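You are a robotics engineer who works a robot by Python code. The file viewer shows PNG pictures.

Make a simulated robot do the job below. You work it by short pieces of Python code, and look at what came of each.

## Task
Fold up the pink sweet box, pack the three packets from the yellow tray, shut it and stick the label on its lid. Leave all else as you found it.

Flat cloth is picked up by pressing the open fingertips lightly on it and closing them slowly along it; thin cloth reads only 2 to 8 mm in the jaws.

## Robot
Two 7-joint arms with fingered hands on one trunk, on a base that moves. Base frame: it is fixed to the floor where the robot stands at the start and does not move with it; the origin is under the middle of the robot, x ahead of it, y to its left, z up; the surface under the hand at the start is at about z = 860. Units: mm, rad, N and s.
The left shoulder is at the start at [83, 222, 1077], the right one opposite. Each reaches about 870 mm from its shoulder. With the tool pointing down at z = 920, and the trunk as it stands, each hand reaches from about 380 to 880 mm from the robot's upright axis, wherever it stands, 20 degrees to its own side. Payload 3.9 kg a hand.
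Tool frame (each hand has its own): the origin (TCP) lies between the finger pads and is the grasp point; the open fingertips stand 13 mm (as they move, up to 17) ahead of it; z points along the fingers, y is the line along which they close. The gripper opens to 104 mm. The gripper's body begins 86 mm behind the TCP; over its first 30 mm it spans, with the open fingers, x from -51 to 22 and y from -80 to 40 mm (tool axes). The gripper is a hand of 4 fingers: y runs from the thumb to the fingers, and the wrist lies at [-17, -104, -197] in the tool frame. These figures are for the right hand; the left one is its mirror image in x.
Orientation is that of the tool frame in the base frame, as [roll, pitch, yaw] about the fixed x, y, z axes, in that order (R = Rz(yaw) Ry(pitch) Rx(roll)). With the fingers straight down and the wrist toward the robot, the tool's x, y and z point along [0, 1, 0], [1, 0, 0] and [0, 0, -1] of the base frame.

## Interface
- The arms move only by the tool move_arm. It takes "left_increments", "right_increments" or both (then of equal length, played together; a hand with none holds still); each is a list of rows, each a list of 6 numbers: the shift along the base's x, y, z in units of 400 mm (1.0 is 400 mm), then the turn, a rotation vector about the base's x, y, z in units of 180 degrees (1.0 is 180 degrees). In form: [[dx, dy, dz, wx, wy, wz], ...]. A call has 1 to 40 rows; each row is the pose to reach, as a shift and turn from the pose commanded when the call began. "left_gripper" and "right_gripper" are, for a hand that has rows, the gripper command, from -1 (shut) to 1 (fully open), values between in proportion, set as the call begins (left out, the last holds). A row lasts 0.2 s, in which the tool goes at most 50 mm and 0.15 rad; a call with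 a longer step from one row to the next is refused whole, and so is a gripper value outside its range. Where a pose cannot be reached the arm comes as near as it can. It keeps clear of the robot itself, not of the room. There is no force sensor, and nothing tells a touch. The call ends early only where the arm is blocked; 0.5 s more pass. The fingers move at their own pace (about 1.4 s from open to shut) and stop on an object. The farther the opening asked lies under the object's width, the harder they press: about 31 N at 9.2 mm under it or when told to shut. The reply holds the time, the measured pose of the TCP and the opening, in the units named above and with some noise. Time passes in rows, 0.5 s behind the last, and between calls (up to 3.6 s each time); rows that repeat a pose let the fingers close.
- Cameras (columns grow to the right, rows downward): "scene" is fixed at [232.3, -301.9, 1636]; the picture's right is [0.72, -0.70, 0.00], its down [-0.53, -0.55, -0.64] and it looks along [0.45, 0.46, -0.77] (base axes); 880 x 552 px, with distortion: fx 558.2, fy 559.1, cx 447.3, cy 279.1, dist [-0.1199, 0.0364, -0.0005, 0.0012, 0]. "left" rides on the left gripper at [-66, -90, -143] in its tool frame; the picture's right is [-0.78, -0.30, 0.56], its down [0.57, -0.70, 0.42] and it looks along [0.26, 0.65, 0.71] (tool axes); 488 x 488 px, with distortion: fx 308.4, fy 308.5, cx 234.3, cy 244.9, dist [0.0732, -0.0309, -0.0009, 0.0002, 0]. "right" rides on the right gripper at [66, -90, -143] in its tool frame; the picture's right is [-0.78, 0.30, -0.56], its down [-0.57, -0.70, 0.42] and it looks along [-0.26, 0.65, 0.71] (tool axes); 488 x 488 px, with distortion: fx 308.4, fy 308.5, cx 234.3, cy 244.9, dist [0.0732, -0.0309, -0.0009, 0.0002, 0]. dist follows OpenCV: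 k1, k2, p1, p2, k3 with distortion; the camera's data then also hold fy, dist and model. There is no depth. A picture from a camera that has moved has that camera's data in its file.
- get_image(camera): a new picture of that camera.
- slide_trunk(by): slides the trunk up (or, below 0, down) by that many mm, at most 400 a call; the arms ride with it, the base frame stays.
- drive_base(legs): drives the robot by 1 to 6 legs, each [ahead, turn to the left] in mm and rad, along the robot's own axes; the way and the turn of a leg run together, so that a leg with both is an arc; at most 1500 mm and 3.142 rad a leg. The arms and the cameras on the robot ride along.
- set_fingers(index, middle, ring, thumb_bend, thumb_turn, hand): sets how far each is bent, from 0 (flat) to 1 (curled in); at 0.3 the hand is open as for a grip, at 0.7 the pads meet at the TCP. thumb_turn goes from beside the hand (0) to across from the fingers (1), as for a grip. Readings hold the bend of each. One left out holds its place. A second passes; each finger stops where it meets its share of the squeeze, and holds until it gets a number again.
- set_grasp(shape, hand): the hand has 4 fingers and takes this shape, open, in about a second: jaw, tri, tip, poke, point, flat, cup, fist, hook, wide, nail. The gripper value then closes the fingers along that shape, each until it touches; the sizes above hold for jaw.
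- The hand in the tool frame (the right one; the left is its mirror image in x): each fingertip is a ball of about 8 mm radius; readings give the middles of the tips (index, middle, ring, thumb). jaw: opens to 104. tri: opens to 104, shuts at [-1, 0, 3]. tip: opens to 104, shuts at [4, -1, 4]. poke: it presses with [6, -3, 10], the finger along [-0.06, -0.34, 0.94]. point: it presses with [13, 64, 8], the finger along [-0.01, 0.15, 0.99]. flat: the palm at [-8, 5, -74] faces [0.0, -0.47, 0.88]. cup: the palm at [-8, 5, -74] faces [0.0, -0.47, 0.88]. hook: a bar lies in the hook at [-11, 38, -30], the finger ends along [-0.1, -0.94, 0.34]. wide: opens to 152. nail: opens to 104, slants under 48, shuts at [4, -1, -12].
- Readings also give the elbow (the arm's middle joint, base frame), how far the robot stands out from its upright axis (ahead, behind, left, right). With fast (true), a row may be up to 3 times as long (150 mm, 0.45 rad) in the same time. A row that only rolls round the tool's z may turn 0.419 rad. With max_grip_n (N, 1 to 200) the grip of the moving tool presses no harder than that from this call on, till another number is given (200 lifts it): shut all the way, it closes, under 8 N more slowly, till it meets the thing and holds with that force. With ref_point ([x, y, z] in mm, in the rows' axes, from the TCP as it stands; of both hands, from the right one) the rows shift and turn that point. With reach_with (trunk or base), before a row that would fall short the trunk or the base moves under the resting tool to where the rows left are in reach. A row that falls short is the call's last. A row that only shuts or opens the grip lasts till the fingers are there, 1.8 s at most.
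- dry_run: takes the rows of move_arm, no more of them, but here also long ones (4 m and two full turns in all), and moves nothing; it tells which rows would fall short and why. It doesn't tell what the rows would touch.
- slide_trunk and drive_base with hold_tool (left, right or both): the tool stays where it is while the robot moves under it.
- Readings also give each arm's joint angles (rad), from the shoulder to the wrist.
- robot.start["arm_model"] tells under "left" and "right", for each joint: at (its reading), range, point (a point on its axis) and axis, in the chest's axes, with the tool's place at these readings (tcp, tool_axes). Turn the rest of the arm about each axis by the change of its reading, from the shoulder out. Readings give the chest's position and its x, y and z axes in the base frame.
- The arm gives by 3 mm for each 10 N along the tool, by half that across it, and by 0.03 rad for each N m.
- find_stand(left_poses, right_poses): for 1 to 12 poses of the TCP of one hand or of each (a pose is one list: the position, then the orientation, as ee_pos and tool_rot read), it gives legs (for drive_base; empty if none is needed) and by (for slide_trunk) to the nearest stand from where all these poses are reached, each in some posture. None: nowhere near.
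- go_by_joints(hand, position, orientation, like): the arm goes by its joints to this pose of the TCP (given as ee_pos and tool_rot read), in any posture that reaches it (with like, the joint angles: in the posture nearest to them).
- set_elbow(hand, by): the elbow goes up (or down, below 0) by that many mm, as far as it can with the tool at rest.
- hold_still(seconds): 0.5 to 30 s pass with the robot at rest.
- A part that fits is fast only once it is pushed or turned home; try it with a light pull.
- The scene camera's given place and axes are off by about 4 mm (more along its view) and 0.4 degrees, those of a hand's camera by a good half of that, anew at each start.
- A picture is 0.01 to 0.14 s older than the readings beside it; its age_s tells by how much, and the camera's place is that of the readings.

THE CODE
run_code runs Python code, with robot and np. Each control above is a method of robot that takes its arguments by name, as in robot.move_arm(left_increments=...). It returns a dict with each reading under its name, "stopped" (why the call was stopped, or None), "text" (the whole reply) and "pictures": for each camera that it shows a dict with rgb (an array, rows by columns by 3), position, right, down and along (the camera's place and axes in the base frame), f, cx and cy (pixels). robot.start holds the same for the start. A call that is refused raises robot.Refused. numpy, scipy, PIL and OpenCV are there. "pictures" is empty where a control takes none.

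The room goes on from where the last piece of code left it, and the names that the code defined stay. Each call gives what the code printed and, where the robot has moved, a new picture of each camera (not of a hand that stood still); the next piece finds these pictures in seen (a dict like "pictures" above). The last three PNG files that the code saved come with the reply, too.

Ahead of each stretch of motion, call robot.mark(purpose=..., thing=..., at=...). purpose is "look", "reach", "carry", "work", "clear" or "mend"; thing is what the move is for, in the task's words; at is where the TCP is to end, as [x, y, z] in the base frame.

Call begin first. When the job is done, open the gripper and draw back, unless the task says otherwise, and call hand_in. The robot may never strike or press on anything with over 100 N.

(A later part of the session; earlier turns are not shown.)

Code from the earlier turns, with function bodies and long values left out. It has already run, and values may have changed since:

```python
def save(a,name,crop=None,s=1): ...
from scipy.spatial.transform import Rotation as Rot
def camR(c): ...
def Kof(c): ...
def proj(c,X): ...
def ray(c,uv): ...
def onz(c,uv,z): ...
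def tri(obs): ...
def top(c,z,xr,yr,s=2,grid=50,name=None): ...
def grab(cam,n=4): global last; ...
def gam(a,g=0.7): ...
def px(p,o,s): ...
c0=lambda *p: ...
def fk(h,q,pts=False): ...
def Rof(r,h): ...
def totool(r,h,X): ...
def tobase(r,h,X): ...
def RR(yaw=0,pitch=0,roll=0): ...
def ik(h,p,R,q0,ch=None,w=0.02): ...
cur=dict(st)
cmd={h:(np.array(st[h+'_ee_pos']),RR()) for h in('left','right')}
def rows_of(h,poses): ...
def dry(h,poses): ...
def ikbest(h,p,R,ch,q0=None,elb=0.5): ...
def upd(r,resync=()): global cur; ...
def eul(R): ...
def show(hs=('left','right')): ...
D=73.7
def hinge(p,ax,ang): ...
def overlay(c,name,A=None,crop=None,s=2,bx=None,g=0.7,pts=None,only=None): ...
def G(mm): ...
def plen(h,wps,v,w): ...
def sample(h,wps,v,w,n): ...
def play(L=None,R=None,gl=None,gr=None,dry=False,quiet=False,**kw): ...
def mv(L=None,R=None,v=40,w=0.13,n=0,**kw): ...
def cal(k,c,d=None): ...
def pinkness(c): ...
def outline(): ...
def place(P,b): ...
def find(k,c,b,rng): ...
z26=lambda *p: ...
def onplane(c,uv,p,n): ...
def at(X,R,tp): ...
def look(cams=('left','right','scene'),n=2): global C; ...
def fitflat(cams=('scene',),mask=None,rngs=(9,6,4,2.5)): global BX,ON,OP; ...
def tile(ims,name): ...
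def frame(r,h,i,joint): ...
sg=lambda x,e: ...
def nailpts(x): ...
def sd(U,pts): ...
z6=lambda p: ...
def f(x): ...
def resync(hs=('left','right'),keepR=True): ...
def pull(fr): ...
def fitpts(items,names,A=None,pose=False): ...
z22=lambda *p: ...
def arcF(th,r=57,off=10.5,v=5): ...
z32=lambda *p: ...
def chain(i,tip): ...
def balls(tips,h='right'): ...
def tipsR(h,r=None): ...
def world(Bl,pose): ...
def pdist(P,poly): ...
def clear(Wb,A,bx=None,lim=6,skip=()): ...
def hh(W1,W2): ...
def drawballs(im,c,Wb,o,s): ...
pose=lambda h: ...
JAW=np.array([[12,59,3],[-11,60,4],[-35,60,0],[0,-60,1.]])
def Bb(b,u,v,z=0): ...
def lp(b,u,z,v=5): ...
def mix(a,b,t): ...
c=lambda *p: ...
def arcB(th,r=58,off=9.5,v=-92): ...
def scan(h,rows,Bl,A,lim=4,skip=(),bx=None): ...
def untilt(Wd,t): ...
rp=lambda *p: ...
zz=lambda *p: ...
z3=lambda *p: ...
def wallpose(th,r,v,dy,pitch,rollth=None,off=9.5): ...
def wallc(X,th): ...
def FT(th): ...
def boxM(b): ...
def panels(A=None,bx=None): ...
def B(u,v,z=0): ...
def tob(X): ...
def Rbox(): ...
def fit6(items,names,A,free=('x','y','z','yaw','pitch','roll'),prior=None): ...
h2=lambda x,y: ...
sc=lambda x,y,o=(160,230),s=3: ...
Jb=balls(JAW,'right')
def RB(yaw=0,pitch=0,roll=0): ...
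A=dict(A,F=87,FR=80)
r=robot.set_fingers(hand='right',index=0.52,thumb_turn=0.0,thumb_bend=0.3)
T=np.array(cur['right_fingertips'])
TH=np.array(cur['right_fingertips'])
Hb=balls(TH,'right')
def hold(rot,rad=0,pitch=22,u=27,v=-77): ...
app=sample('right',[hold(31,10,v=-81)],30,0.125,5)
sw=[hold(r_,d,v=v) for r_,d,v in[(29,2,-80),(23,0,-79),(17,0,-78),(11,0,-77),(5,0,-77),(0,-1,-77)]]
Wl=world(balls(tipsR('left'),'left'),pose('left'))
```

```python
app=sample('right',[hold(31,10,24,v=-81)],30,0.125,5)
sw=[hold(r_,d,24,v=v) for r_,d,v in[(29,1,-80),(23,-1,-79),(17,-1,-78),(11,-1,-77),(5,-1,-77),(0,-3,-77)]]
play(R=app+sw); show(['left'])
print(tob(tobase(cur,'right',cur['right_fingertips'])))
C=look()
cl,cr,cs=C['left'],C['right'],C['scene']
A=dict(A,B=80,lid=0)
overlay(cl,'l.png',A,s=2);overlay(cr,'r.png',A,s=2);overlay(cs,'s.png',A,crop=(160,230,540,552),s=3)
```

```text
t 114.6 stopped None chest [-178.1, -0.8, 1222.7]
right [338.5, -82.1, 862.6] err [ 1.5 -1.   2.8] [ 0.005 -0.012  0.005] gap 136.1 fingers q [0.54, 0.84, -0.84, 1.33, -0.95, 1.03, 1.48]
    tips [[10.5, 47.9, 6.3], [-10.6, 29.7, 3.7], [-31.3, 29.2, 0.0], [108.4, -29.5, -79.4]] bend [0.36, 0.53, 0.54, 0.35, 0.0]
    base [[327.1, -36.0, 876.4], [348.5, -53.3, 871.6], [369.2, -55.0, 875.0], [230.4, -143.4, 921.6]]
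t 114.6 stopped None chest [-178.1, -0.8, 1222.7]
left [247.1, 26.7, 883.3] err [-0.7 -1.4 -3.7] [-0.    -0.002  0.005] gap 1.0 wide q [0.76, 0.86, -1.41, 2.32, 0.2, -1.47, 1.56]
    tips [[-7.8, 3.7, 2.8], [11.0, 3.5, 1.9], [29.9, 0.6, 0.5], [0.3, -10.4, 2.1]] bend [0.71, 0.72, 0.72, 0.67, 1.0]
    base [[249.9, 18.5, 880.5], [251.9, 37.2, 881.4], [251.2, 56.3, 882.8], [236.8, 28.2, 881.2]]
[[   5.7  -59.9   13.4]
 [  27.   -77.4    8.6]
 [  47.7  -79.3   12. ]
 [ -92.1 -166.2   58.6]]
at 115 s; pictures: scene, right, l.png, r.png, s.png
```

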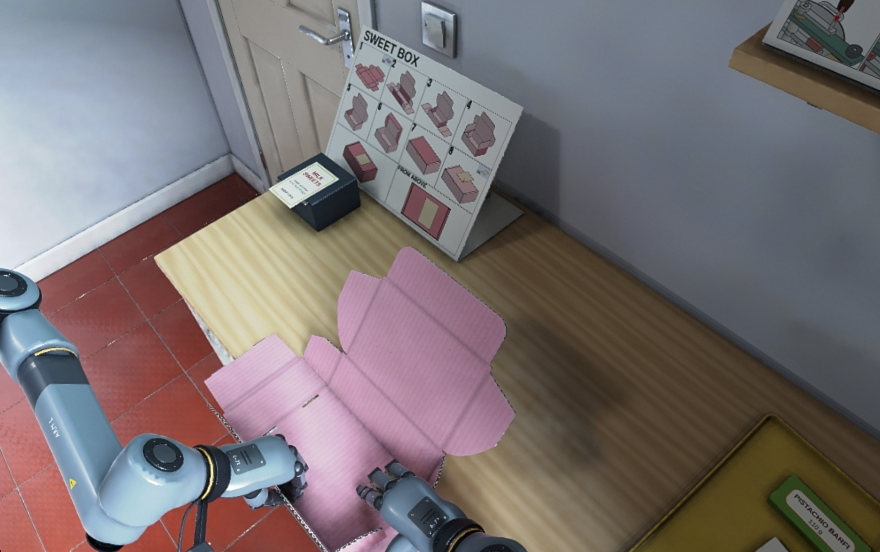

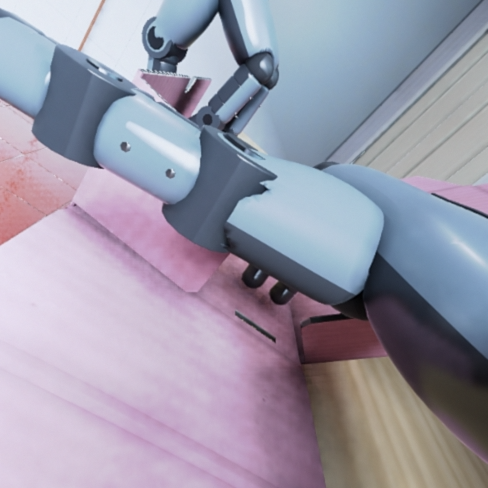

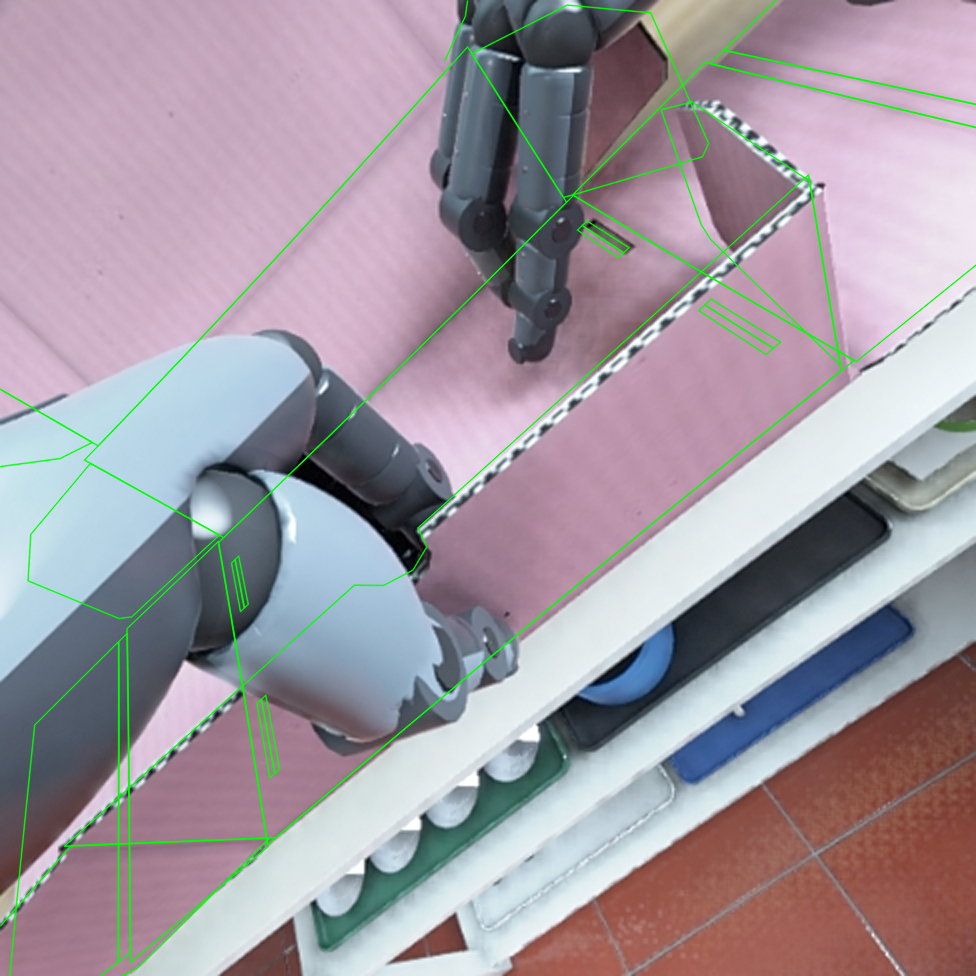

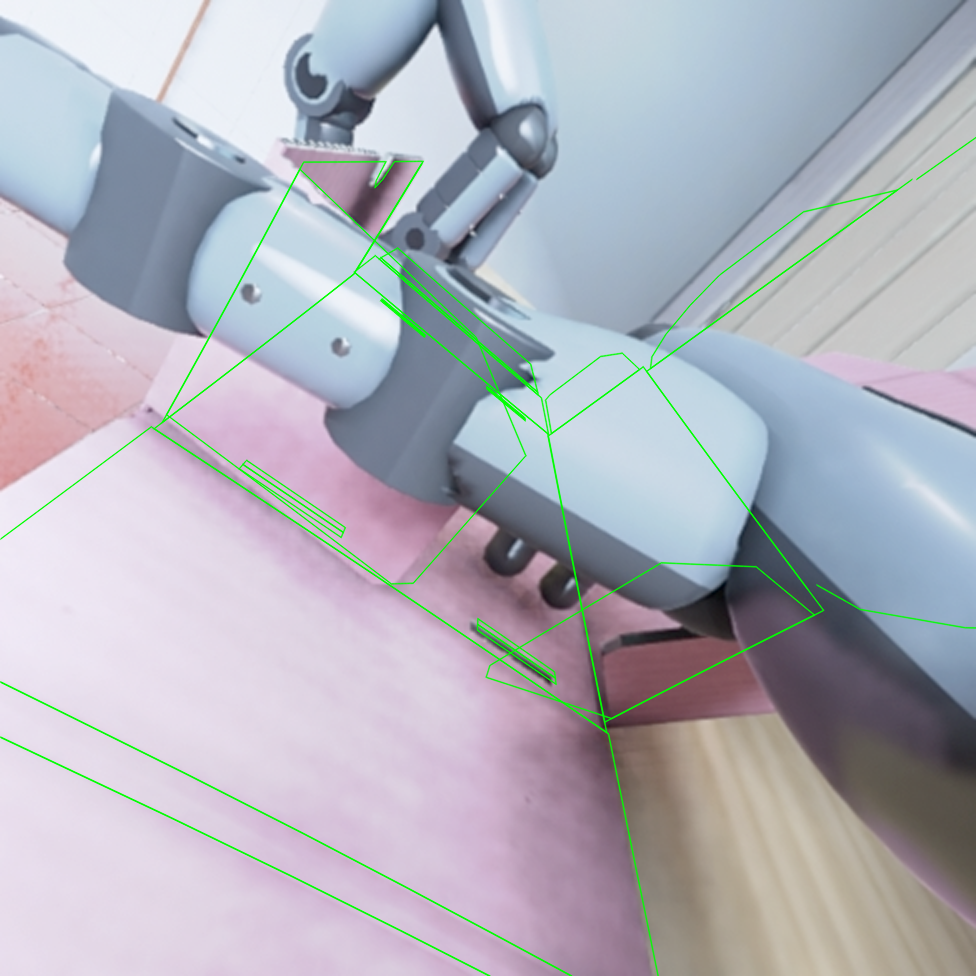

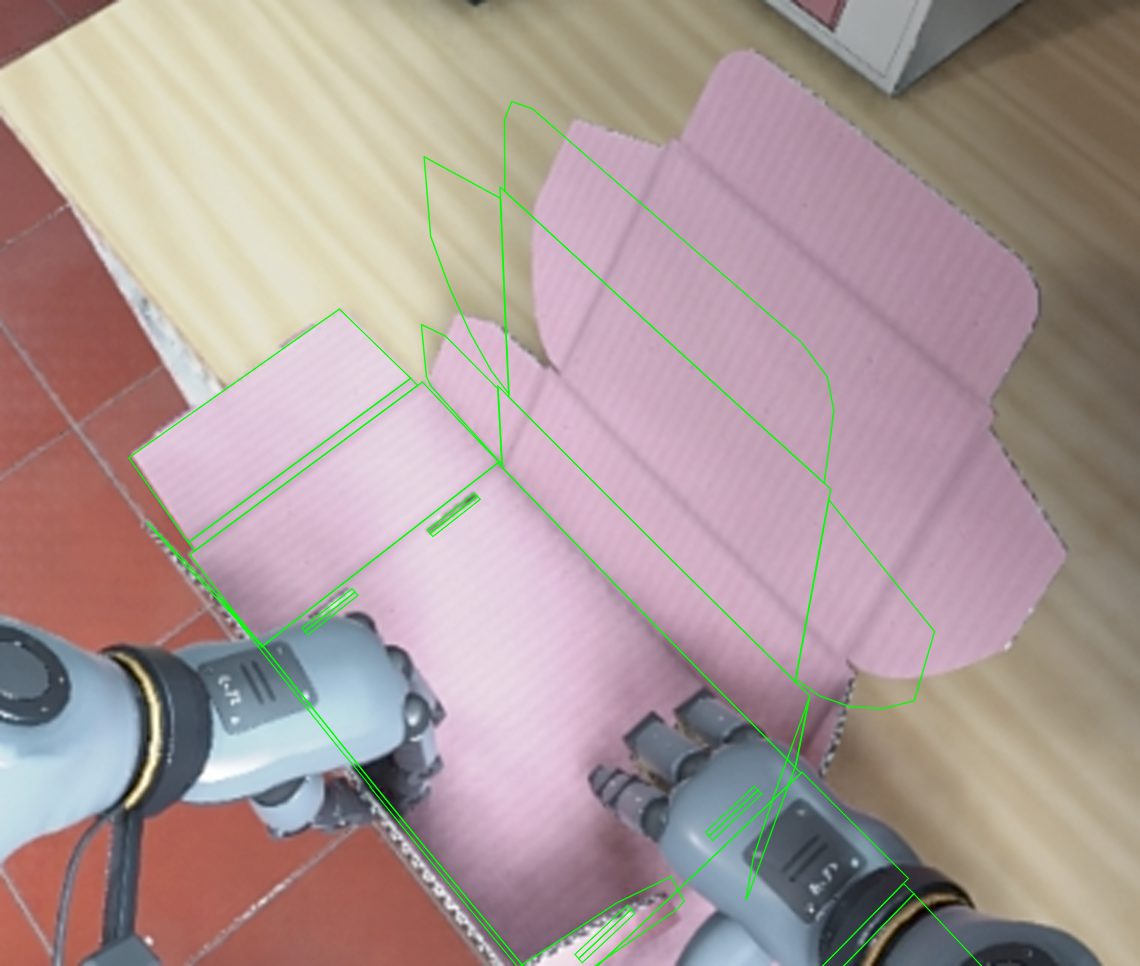

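```python
JL=JAW*[-1,1,1];LI=JL[0];LM=JL[1];LR=JL[2]
tests=[at(B(-100,60,110),RB(-30,0),[0,0,0]),at(B(-100,190,24),RB(-90,0),LR),at(B(-50,70,24),RB(-90,0),LI),at(B(114,170,24),RB(-90,0),LI),at(B(50,70,24),RB(-90,0),LR),at(B(-30,290,30),RB(-90,30),LR),at(B(-28,245,-16),RB(-90,48),LR),at(B(-10,190,70),RB(-90,55),LM),at(B(0,90,100),RB(-90,55),LM),at(B(0,110,30),RB(-90,0),[0,0,0])]
ch=np.array(cur['chest position'])
for p in tests:
    q,e1,e2,m=ikbest('left',p[0],p[1],ch,cur['left_joint angles']);print(p[0].round(0),q.round(2),round(e1,2),round(e2,3),round(m,2))
play(L=tests,dry=True)
cl,cr,cs=C['left'],C['right'],C['scene']
it=[(cs,'L3',2,sc(340,310)),(cs,'L3',1,sc(131,457)),(cs,'slotcL1',0,sc(429,531)),(cs,'slotcL1',1,sc(477,496)),
(cs,'lid',2,sc(678,142)),(cs,'lid',3,sc(993,408)),(cs,'BL',3,sc(461,316)),(cs,'B',3,sc(853,675)),(cs,'B',2,sc(552,367)),
(cl,'slotcR1',1,h2(587,222)),(cl,'slotcR1',0,h2(630,249)),(cl,'F',8,h2(818,189)),(cl,'BR',2,h2(668,66)),(cl,'FR',3,h2(676,106)),(cr,'slotcR1',0,h2(473,626)),(cr,'slotcR1',1,h2(551,682)),(cr,'BR',2,h2(608,650)),(cr,'FR',1,h2(392,587))]
A,b=fit6(it,['F','B','lid','BL','BR','FR'],A,free=('x','y','yaw'))
```

```text
[220.  83. 973.] [-0.12 -0.08 -0.55  2.49 -0.1  -1.79 -0.1 ] 0.05 0.06 0.02
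[183. 272. 887.] [-0.27  1.15  0.03  2.27  1.67 -1.31 -1.07] 0.01 0.027 0.24
[281. 152. 890.] [ 0.41  1.08 -0.59  2.09  1.56 -1.17 -0.78] 0.0 0.012 0.43
[444. 254. 890.] [ 0.83  0.86 -0.66  1.21  1.73 -1.4  -1.27] 0.0 0.022 0.61
[334. 154. 887.] [ 0.55  0.98 -0.65  1.87  1.59 -1.21 -0.86] 0.0 0.014 0.64
[252. 365. 863.] [ 0.63  1.44 -1.47  1.23 -0.1   1.4   0.74] 0.0 0.022 0.61
[254. 308. 802.] [ 0.56  1.06 -1.51  0.87  0.09  1.63  0.6 ] 0.01 0.065 0.37
[297. 251. 886.] [ 0.59  1.14 -1.35  1.12  0.1   1.53  0.76] 0.01 0.036 0.47
[308. 151. 916.] [ 0.62  1.13 -1.29  1.4   0.08  1.24  0.82] 0.0 0.015 0.77
[319. 134. 893.] [ 0.55  0.99 -0.67  1.95  1.56 -1.19 -0.78] 0.0 0.013 0.56
left hand would fall short: row 2, 3 (row 2: the arm would meet the robot's body; short by 188.0 mm and 0.925 rad; another posture of the arm reaches the last pose; with reach_with the robot looks for a place from which the rows are in reach)
{'F': 86.5, 'B': 55.1, 'lid': -3.6, 'BL': -2.4, 'BR': 59.9, 'FR': 78.7} {'x': 320.4, 'y': 22.5, 'z': 863.0, 'yaw': 0.1, 'pitch': 0.0, 'roll': 0.0} res [1.5 0.8 1.5 1.1 2.6 2.1 1.2 2.  1.3 0.4 1.1 6.8 3.4 2.9 0.6 1.3 1.  3.9]
at 115 s; pictures: scene
```

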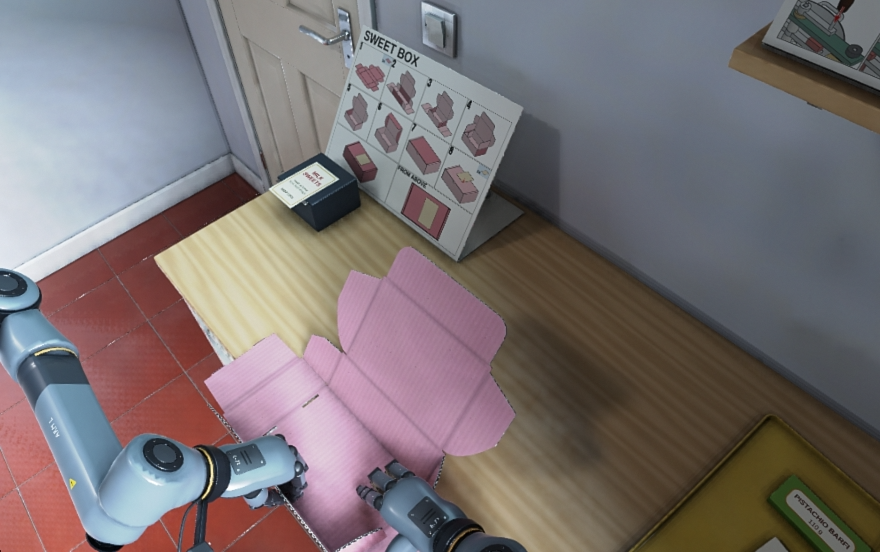

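```python
BX=b
W0=[(cmd['left'][0]+[15,20,95],cmd['left'][1]),(np.array([300,170,985.]),RR(-35,0)),(np.array([310,270,960.]),RR(-80,0))]
ears=[at(B(110,190,24),RB(-90,0),LI),at(B(50,70,24),RB(-90,0),LR),at(B(0,190,24),RB(-90,0),LR),at(B(-95,190,24),RB(-90,0),LR),at(B(-50,70,24),RB(-90,0),LI),at(B(-30,170,30),RB(-90,0),LI)]
flap=[at(B(-30,290,30),RB(-90,30),LR),at(B(-28,245,-16),RB(-90,48),LR),at(B(-10,190,70),RB(-90,55),LM),at(B(0,90,100),RB(-90,55),LM),at(B(0,110,30),RB(-90,0),[0,0,0])]
play(L=W0+ears,dry=True)
play(L=W0+ears+flap,dry=True)
play(L=W0+flap,dry=True)
```

```text
every row is in reach
every row is in reach
every row is in reach
at 115 s; pictures: scene
```

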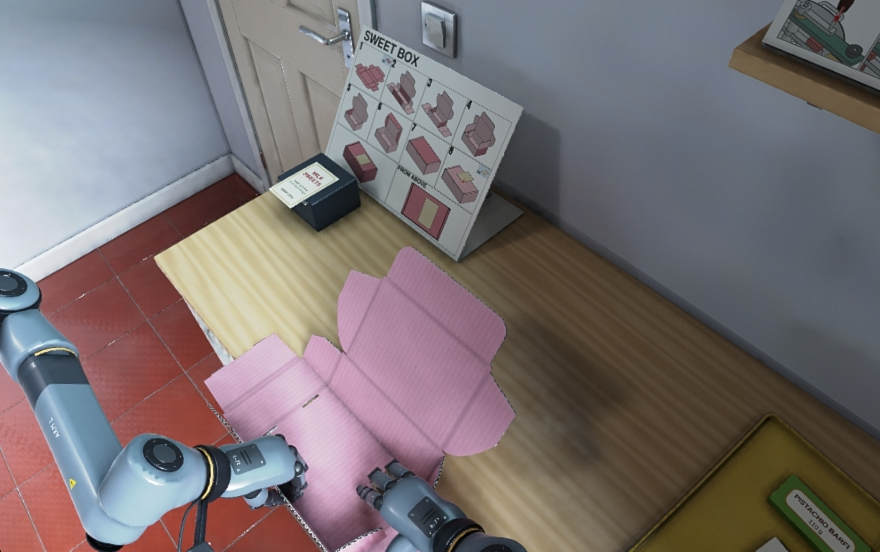

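```python
pg=(B(54,-119,45),RB(90,0))
rows=sample('right',[(B(30,-108,24),RB(90,14)),pg],25,0.12,4)
scan('right',rows,Hb,A,lim=5);print('jaw');scan('right',[pg],Jb,A,lim=6)
robot.mark(purpose='mend',thing='right back ear of the pink sweet box',at=[float(x) for x in pg[0].round(0)])
play(R=rows,quiet=True)
r=robot.set_grasp(hand='right',shape='jaw'); upd(r); show(['right'])
C=look()
cl,cr,cs=C['left'],C['right'],C['scene']
overlay(cl,'l.png',A,s=2,only=['B','BR','FR']);overlay(cr,'r.png',A,s=2,only=['B','BR','FR'])
```

```text
jaw
right 0 {'B': ('ringT', 4.4)}
t 116.8 stopped None chest [-177.1, 0.5, 1222.5]
right [375.6, -97.4, 906.4] err [ 1.  -1.  -1.6] [0.007 0.001 0.003] gap 99.6 jaw q [0.9, 0.92, -1.03, 1.35, -1.24, 1.09, 1.92]
    tips [[12.2, 58.4, 3.0], [-11.0, 60.1, 4.4], [-34.7, 58.9, -0.2], [3.2, -61.1, 0.1]] bend [0.3, 0.3, 0.3, 0.15, 0.96]
    base [[363.1, -39.0, 903.8], [386.3, -37.2, 902.4], [410.0, -38.3, 907.0], [372.7, -158.5, 905.9]]
at 117 s; pictures: scene, right, l.png, r.png
```

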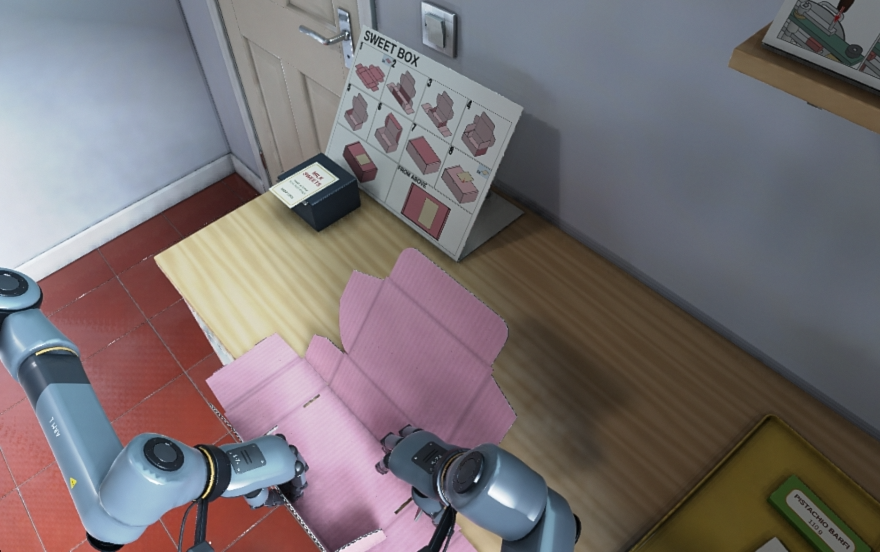

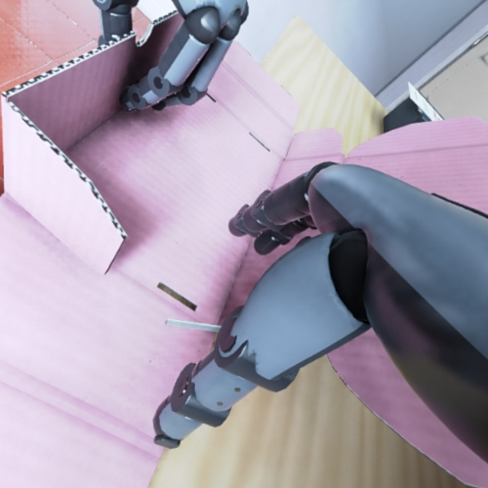

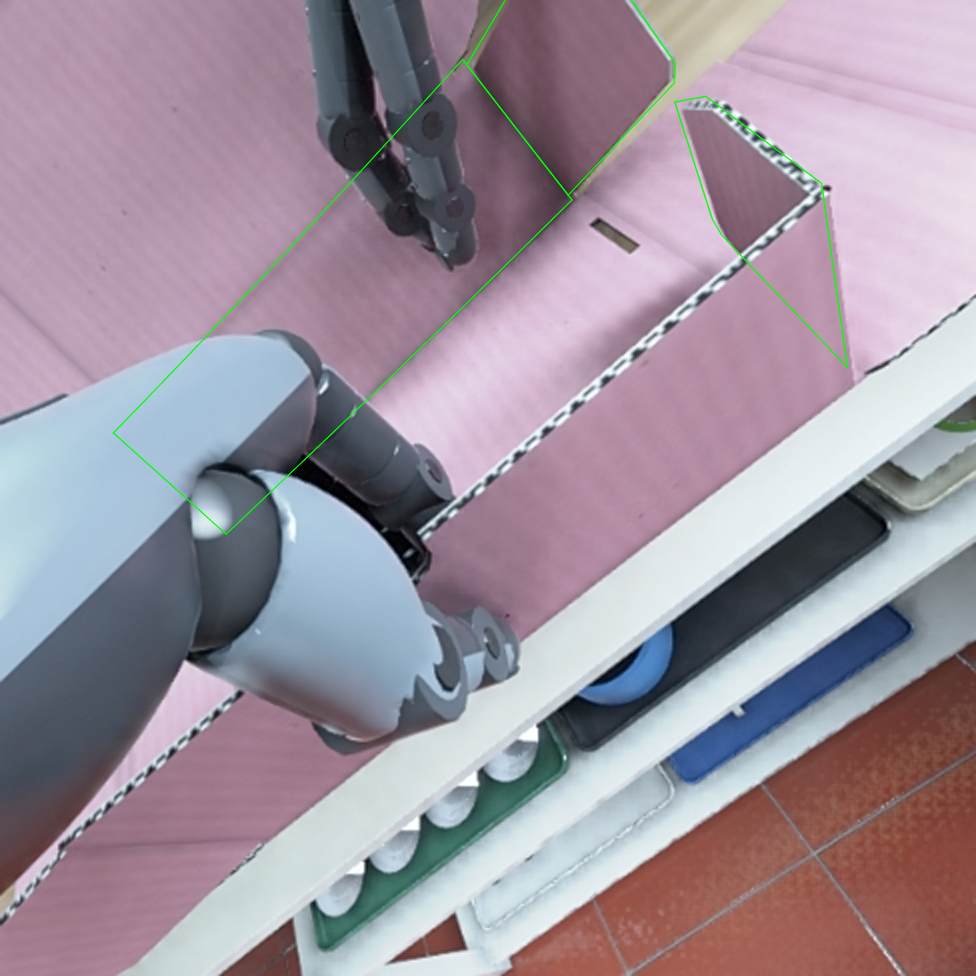

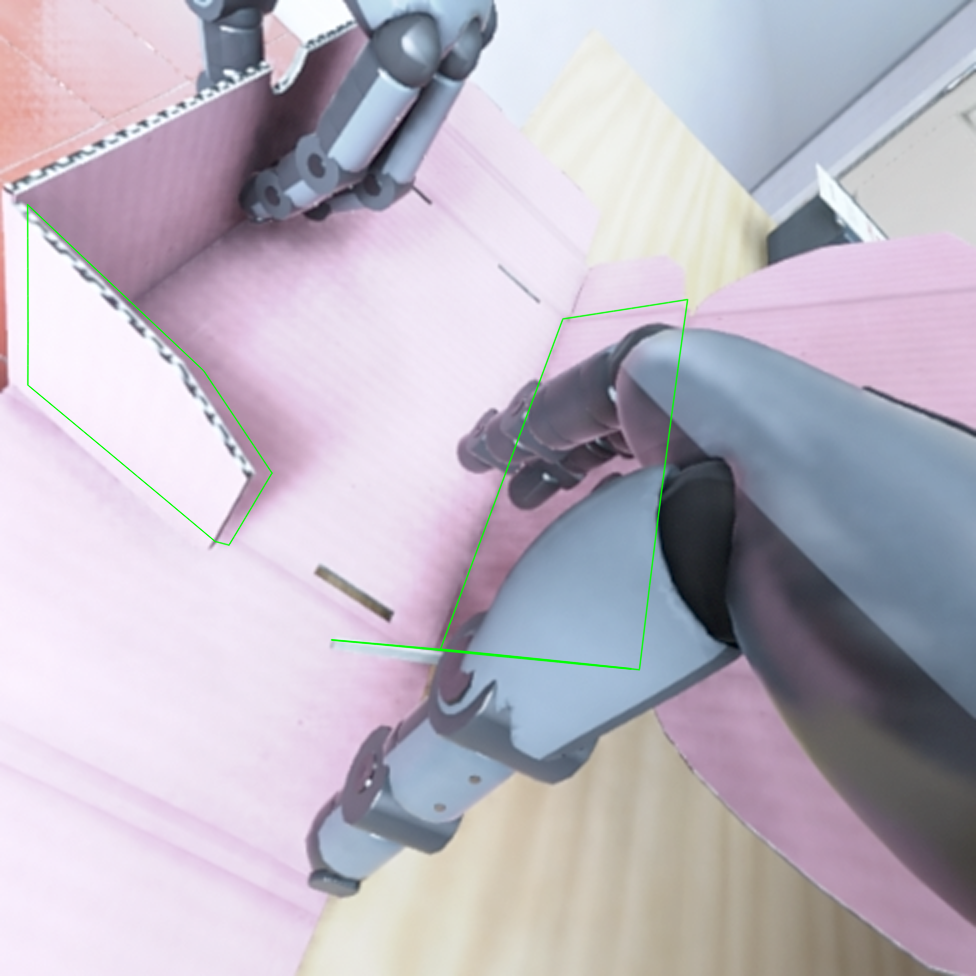

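```python
play(R=[pg],gr=0,max_grip_n=12)
def wf(th,r,n): t=np.radians(th);return D+r*np.cos(t)+n*np.sin(t), r*np.sin(t)-n*np.cos(t)
rows=[]
for th,r_,n,v in[(62,25,-43,-116),(70,25,-45,-112),(78,24,-48,-107),(85,23,-50,-102),(90,20,-51,-99)]:
    u,z=wf(th,r_,n);rows.append((B(u,v,z),RB(90,0)))
robot.mark(purpose='work',thing='back wall of the pink sweet box',at=[float(x) for x in rows[-1][0].round(0)])
play(R=rows)
print(tob(tobase(cur,'right',cur['right_fingertips'])))
C=look()
cl,cr,cs=C['left'],C['right'],C['scene']
A=dict(A,B=88,lid=0,BR=103)
overlay(cl,'l.png',A,s=2);overlay(cr,'r.png',A,s=2);overlay(cs,'s.png',A,crop=(160,230,540,552),s=3)
```

```text
t 121.3 stopped None chest [-177.2, 0.5, 1222.5]
right [375.5, -97.0, 906.7] err [ 0.9 -0.6 -1.3] [0.007 0.001 0.003] gap 33.4 jaw q [0.9, 0.92, -1.03, 1.35, -1.23, 1.09, 1.92]
    tips [[10.1, 39.1, 7.1], [-11.0, 4.7, 2.8], [-30.8, 23.3, -0.2], [1.2, -12.8, 1.1]] bend [0.41, 0.71, 0.59, 0.63, 1.0]
    base [[365.2, -57.9, 899.9], [386.5, -92.2, 903.9], [406.2, -73.6, 907.0], [374.4, -109.8, 905.5]]
t 122.8 stopped None chest [-177.1, 0.4, 1222.5]
right [343.8, -77.6, 881.4] err [ 0.5 -1.2 -1.6] [0.007 0.001 0.001] gap 32.5 jaw q [0.85, 0.93, -1.06, 1.46, -1.29, 1.01, 1.99]
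    tips [[11.2, 43.9, 6.5], [-11.0, 3.2, 3.2], [-30.8, 23.3, -0.2], [1.1, -11.7, 1.2]] bend [0.39, 0.71, 0.59, 0.63, 1.0]
    base [[332.5, -33.7, 875.2], [354.8, -74.4, 878.2], [374.5, -54.2, 881.7], [342.7, -89.3, 880.1]]
[[  12.   -56.2   12.2]
 [  34.2  -96.9   15.2]
 [  54.   -76.8   18.7]
 [  22.1 -111.9   17.1]]
at 124 s; pictures: scene, right, l.png, r.png, s.png
```

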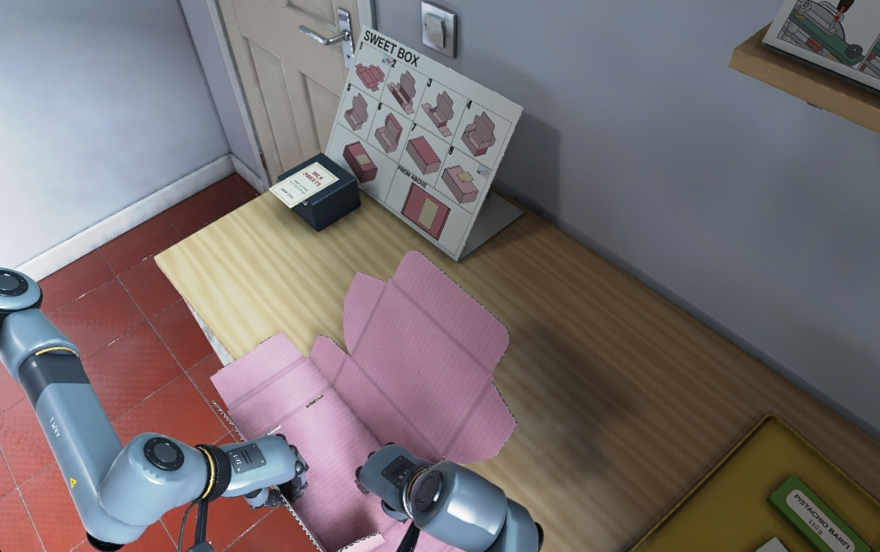

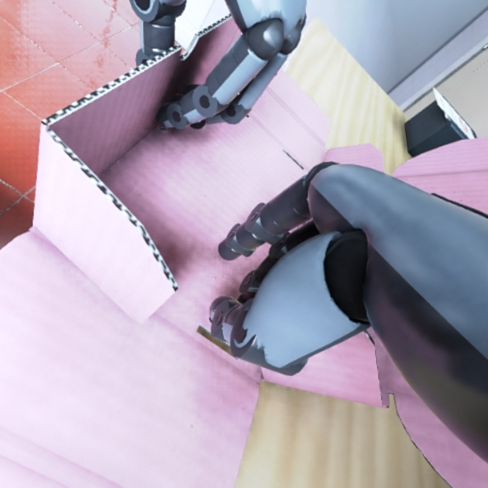

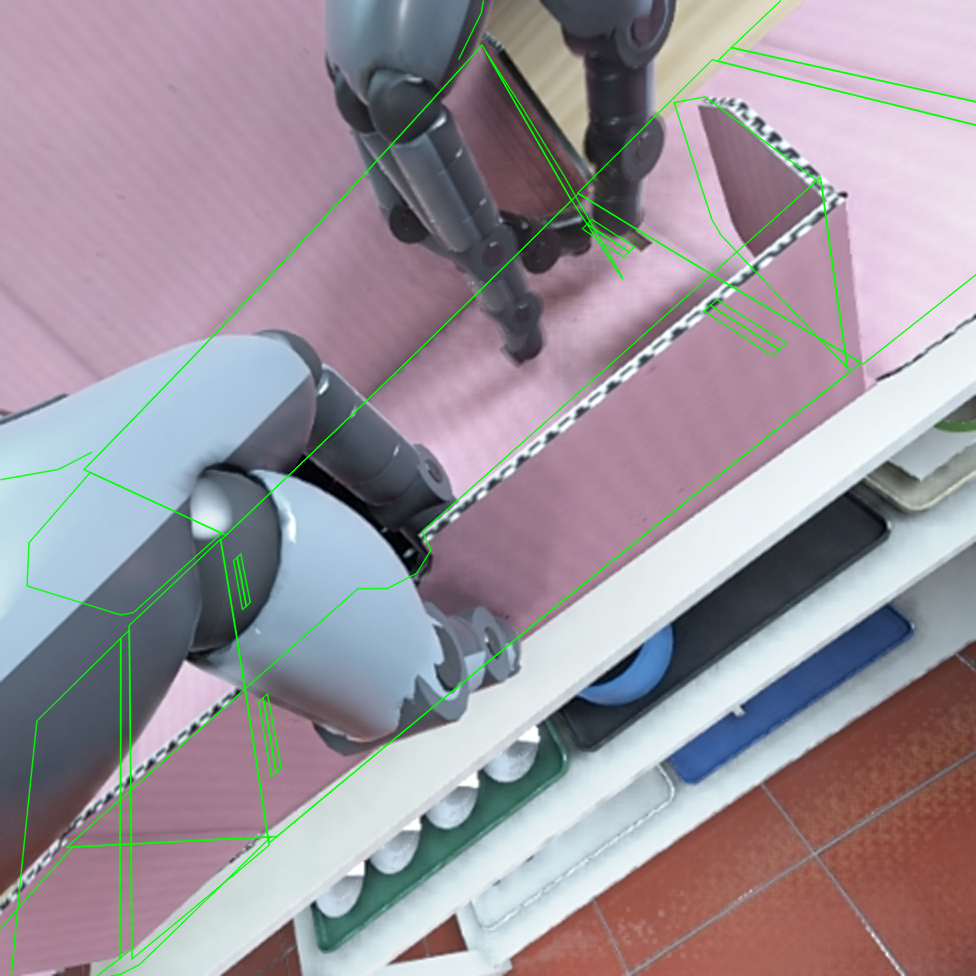

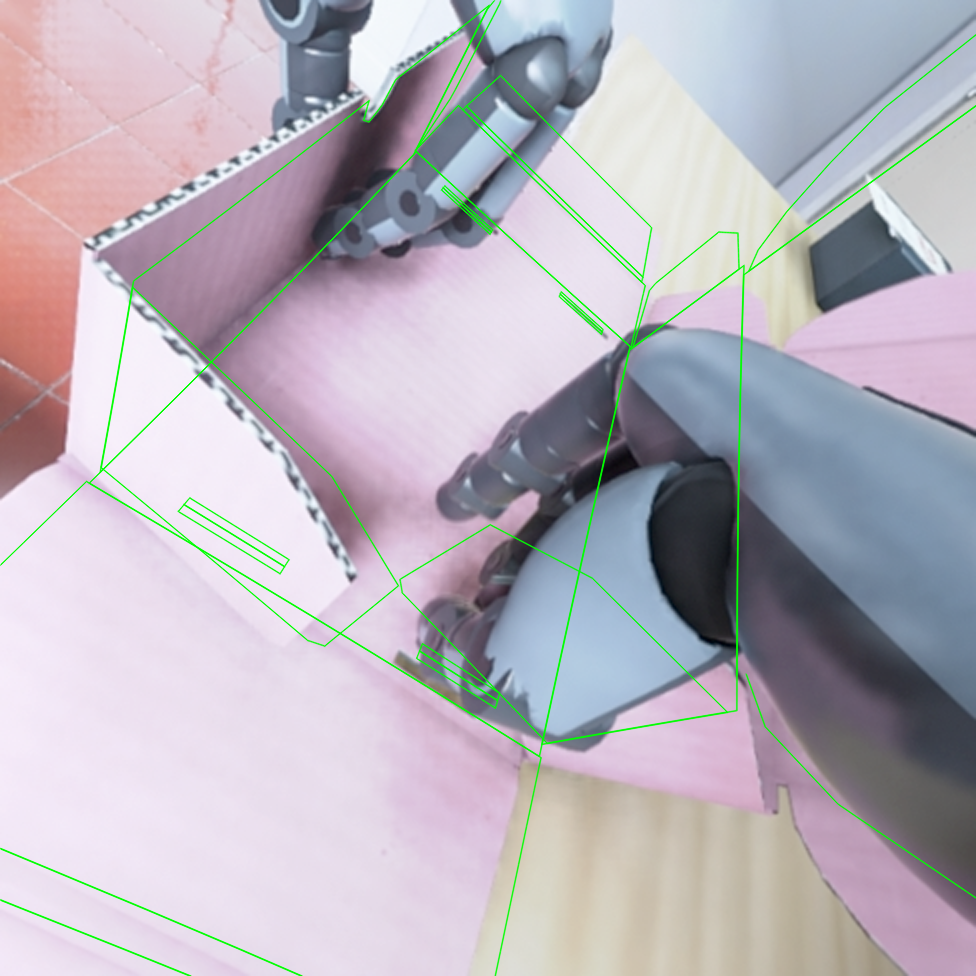

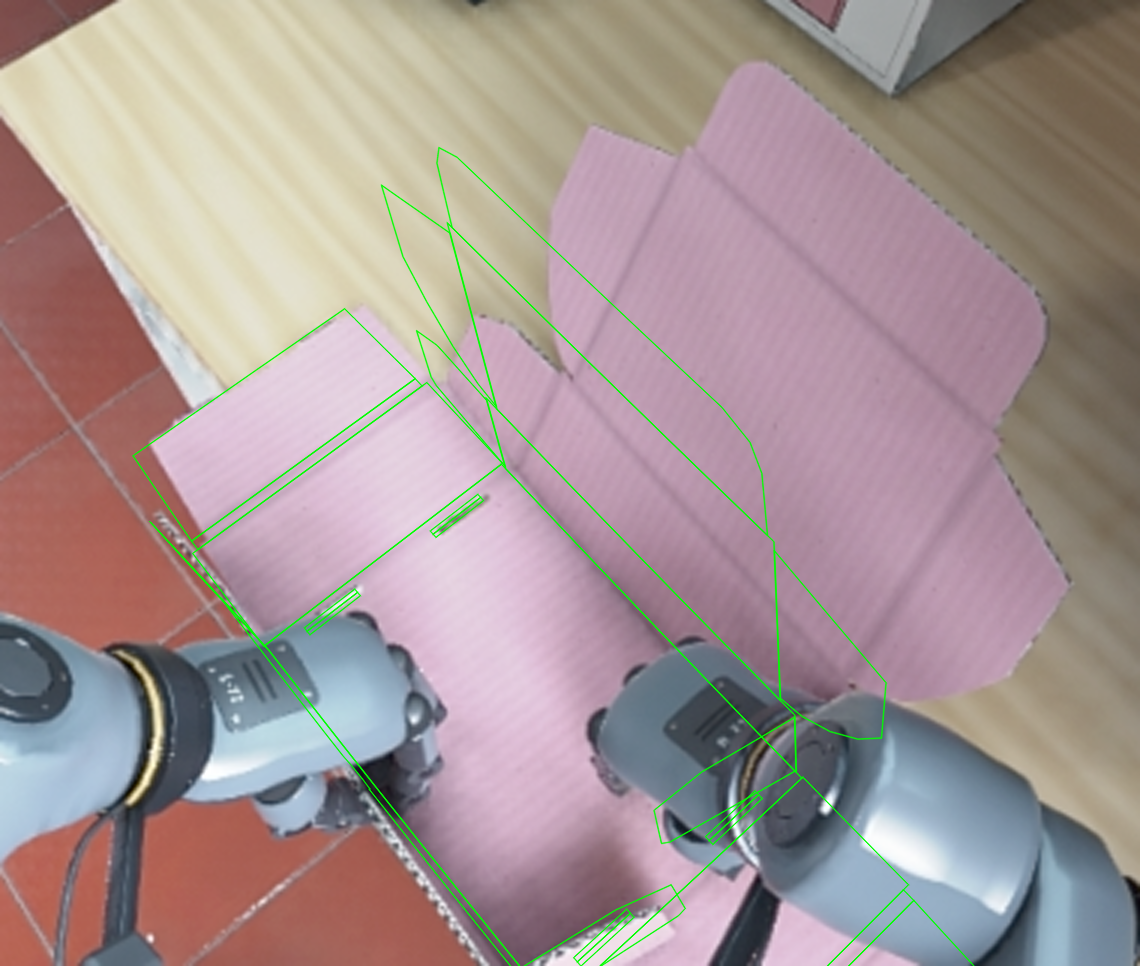

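```python
cl,cr,cs=C['left'],C['right'],C['scene']
it=[(cs,'L3',2,sc(363,306)),(cs,'L3',1,sc(150,442)),(cs,'slotcL1',0,sc(440,532)),(cs,'slotcL1',1,sc(488,499)),
(cs,'lid',2,sc(695,151)),(cs,'lid',3,sc(999,438)),(cs,'BL',3,sc(482,316)),(cs,'B',2,sc(569,374)),
(cl,'slotcR1',0,h2(647,246)),(cl,'F',8,h2(840,195)),(cl,'FR',3,h2(698,106)),(cr,'slotcR1',0,h2(398,656)),(cr,'B',3,h2(772,812)),(cr,'F',8,h2(92,246)),(cr,'FR',3,h2(353,579))]
A,b=fit6(it,['F','B','lid','BL','FR'],dict(A,B=55),free=('x','y','yaw'));BX=b
def earp(th,r,n,v,rot):
    u,z=wf(th,r,n);return (B(u,v,z),Rot.from_rotvec(Rbox()@np.array([0,1,0])*np.radians(rot)).as_matrix()@RB(90,0))
Bm=A['B']
rows=[earp(88,19,-51,-101,2),earp(80,17,-51,-104,10),earp(71,16,-50,-108,17),earp(62,16,-50,-110,24),earp(Bm,16,-49,-111,30)]
J40=balls(np.array([[10,28,7],[-11,28,6],[-32,28,2],[0,-28,4.]]),'right')
scan('right',rows,J40,dict(A,BR=85),lim=5)
play(R=rows,gr=42,max_grip_n=200)
C=look()
cl,cr,cs=C['left'],C['right'],C['scene']
A['BR']=80
overlay(cl,'l.png',A,s=2,only=['B','BR','FR']);overlay(cr,'r.png',A,s=2,only=['B','BR','FR'])
```

```text
{'F': 87.4, 'B': 52.2, 'lid': 2.1, 'BL': -1.3, 'FR': 78.2} {'x': 318.1, 'y': 19.8, 'z': 863.0, 'yaw': -2.9, 'pitch': 0.0, 'roll': 0.0} res [1.3 0.1 1.3 1.2 1.5 1.2 0.6 0.5 3.  1.9 2.5 4.6 0.5 3.3 2.6]
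right 0 {'base': ('indexT', 4.8)}
t 127.3 stopped None chest [-177.8, -0.2, 1221.3]
right [357.3, -94.6, 904.2] err [ 0.1 -1.3 -1.5] [ 0.006  0.    -0.001] gap 39.7 jaw q [1.01, 0.68, -1.12, 0.88, -1.02, 1.49, 2.01]
    tips [[8.2, 29.5, 4.4], [-10.5, 27.6, 3.6], [-32.0, 29.7, -0.6], [0.2, -30.5, 2.9]] bend [0.54, 0.54, 0.54, 0.54, 1.0]
    base [[349.5, -64.7, 904.7], [366.0, -67.4, 896.0], [386.8, -66.3, 888.9], [354.1, -125.0, 901.6]]
at 127 s; pictures: scene, right, l.png, r.png
```

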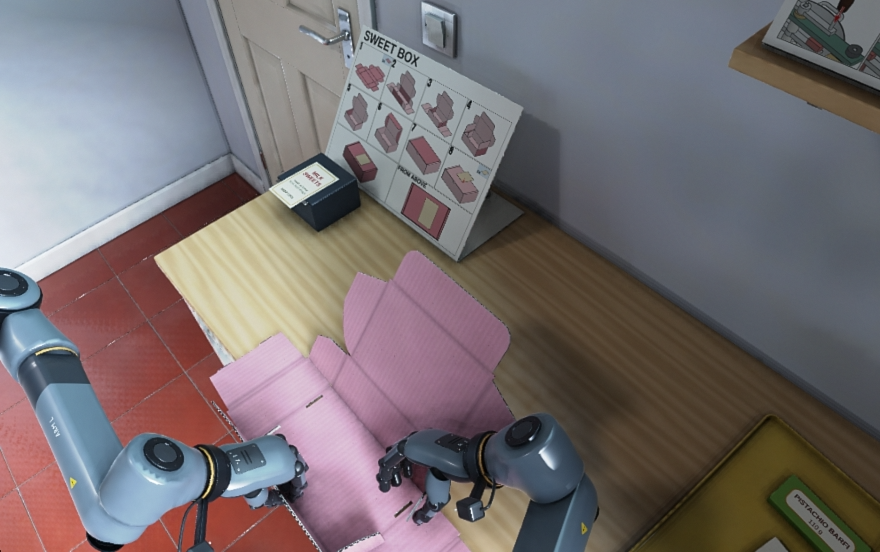

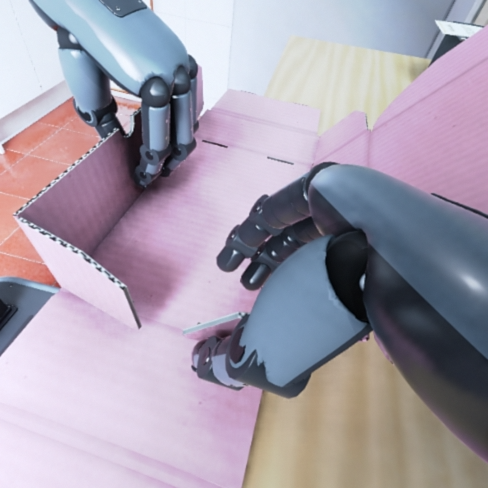

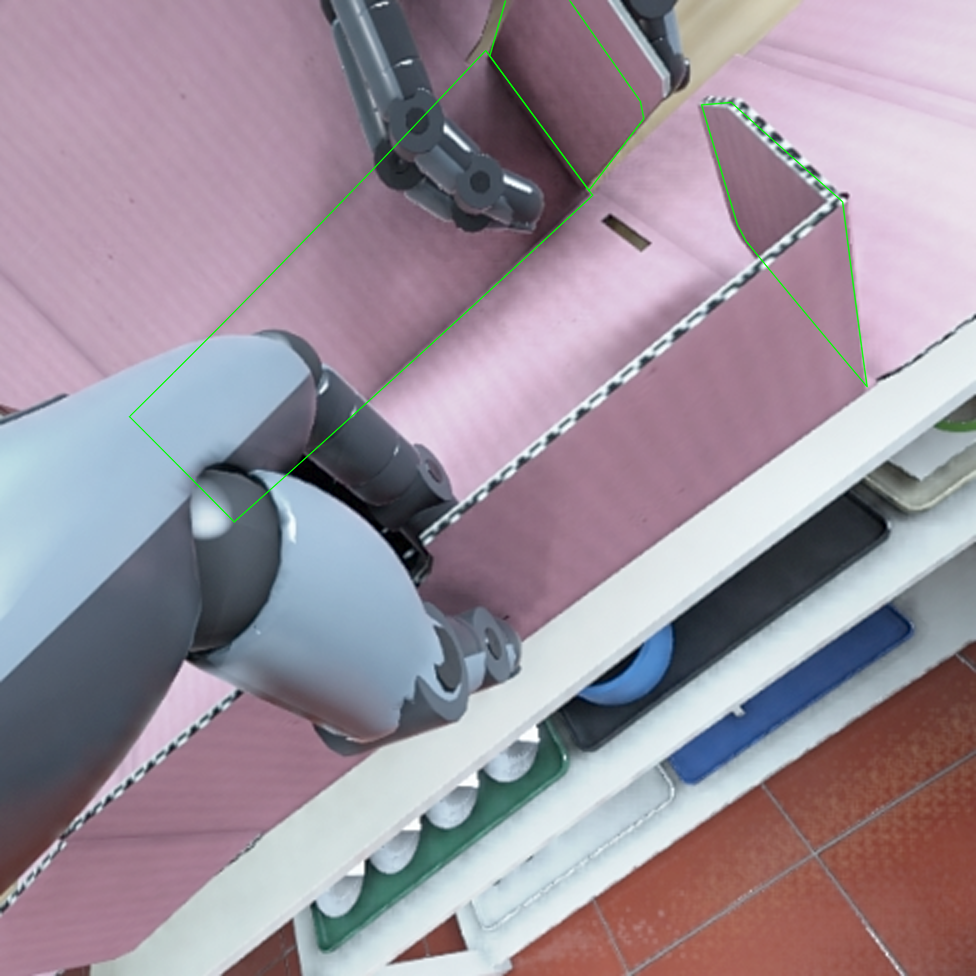

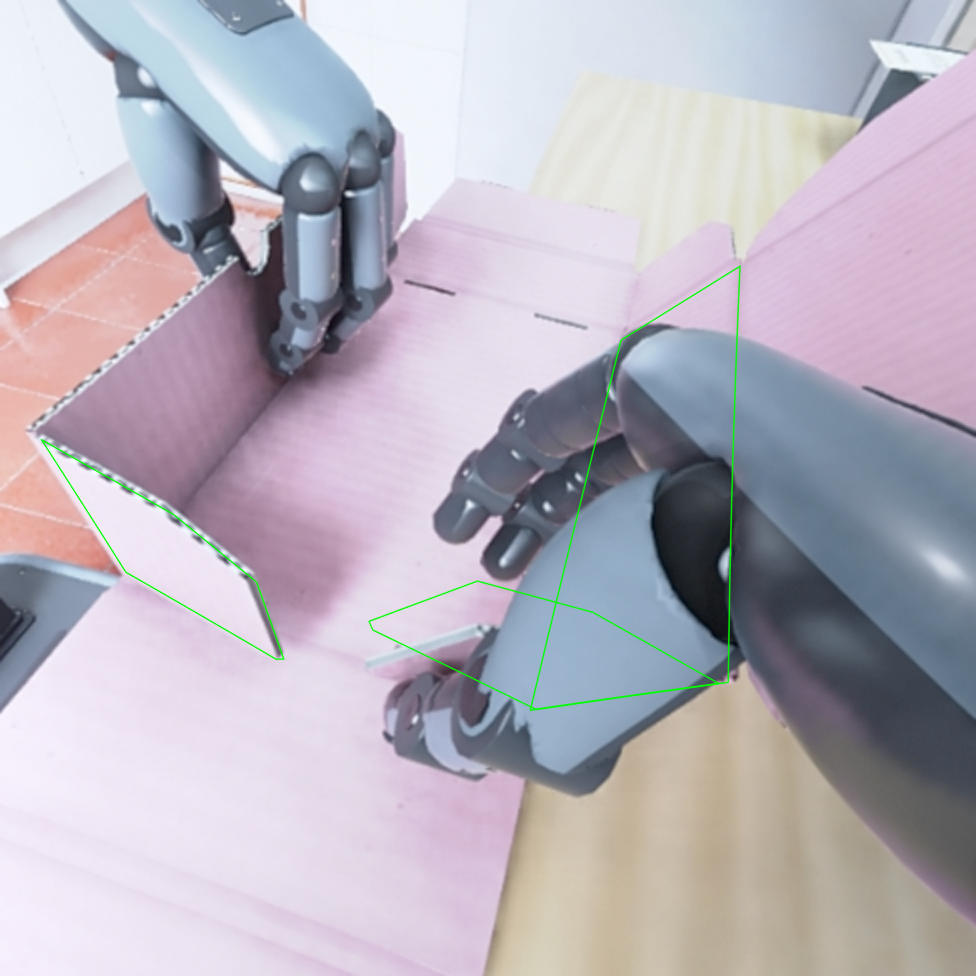

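```python
play(R=[cmd['right']],gr=0)
T=np.array(cur['right_fingertips'])
if T[:3,1].max()<16:
    rows=[earp(60,16,-49,-110,24),earp(68,16,-49,-108,18),earp(76,16,-49,-105,12),earp(84,16,-49,-102,6),earp(90,15,-50,-99,1)]
    robot.mark(purpose='work',thing='back wall of the pink sweet box',at=[float(x) for x in rows[-1][0].round(0)])
    play(R=rows)
    A=dict(A,B=88,lid=0,BR=103)
print(tob(tobase(cur,'right',cur['right_fingertips'])))
C=look()
cl,cr,cs=C['left'],C['right'],C['scene']
overlay(cl,'l.png',A,s=2);overlay(cr,'r.png',A,s=2);overlay(cs,'s.png',A,crop=(160,230,540,552),s=3)
```

```text
t 129.2 stopped None chest [-177.4, 0.1, 1221.3]
right [357.6, -94.3, 903.9] err [ 0.4 -1.  -1.8] [ 0.006 -0.001 -0.   ] gap 0.0 jaw q [1.01, 0.68, -1.12, 0.88, -1.02, 1.49, 2.01]
    tips [[7.4, 6.2, 4.4], [-10.9, 6.2, 4.9], [-29.5, 6.0, 0.5], [-0.6, -8.4, 2.9]] bend [0.71, 0.7, 0.7, 0.71, 1.0]
    base [[349.3, -87.7, 903.8], [364.9, -88.4, 894.2], [383.2, -89.5, 888.8], [356.2, -102.6, 901.0]]
t 130.7 stopped None chest [-177.9, -0.2, 1220.8]
right [338.4, -82.3, 877.4] err [ 1.6 -2.1 -0.6] [ 0.001 -0.009 -0.   ] gap 0.0 jaw q [0.83, 0.95, -1.05, 1.49, -1.31, 0.98, 2.05]
    tips [[6.0, 7.4, 4.1], [-10.6, 3.3, 2.8], [-28.7, -0.1, -0.5], [-0.3, -7.0, 2.7]] bend [0.7, 0.71, 0.72, 0.7, 1.0]
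    base [[332.7, -74.6, 873.4], [349.1, -79.5, 874.5], [367.1, -83.9, 877.6], [338.3, -89.3, 874.7]]
[[  19.4  -93.6   10.4]
 [  36.   -97.7   11.5]
 [  54.1 -101.1   14.6]
 [  25.7 -108.    11.7]]
at 131 s; pictures: scene, right, l.png, r.png, s.png
```

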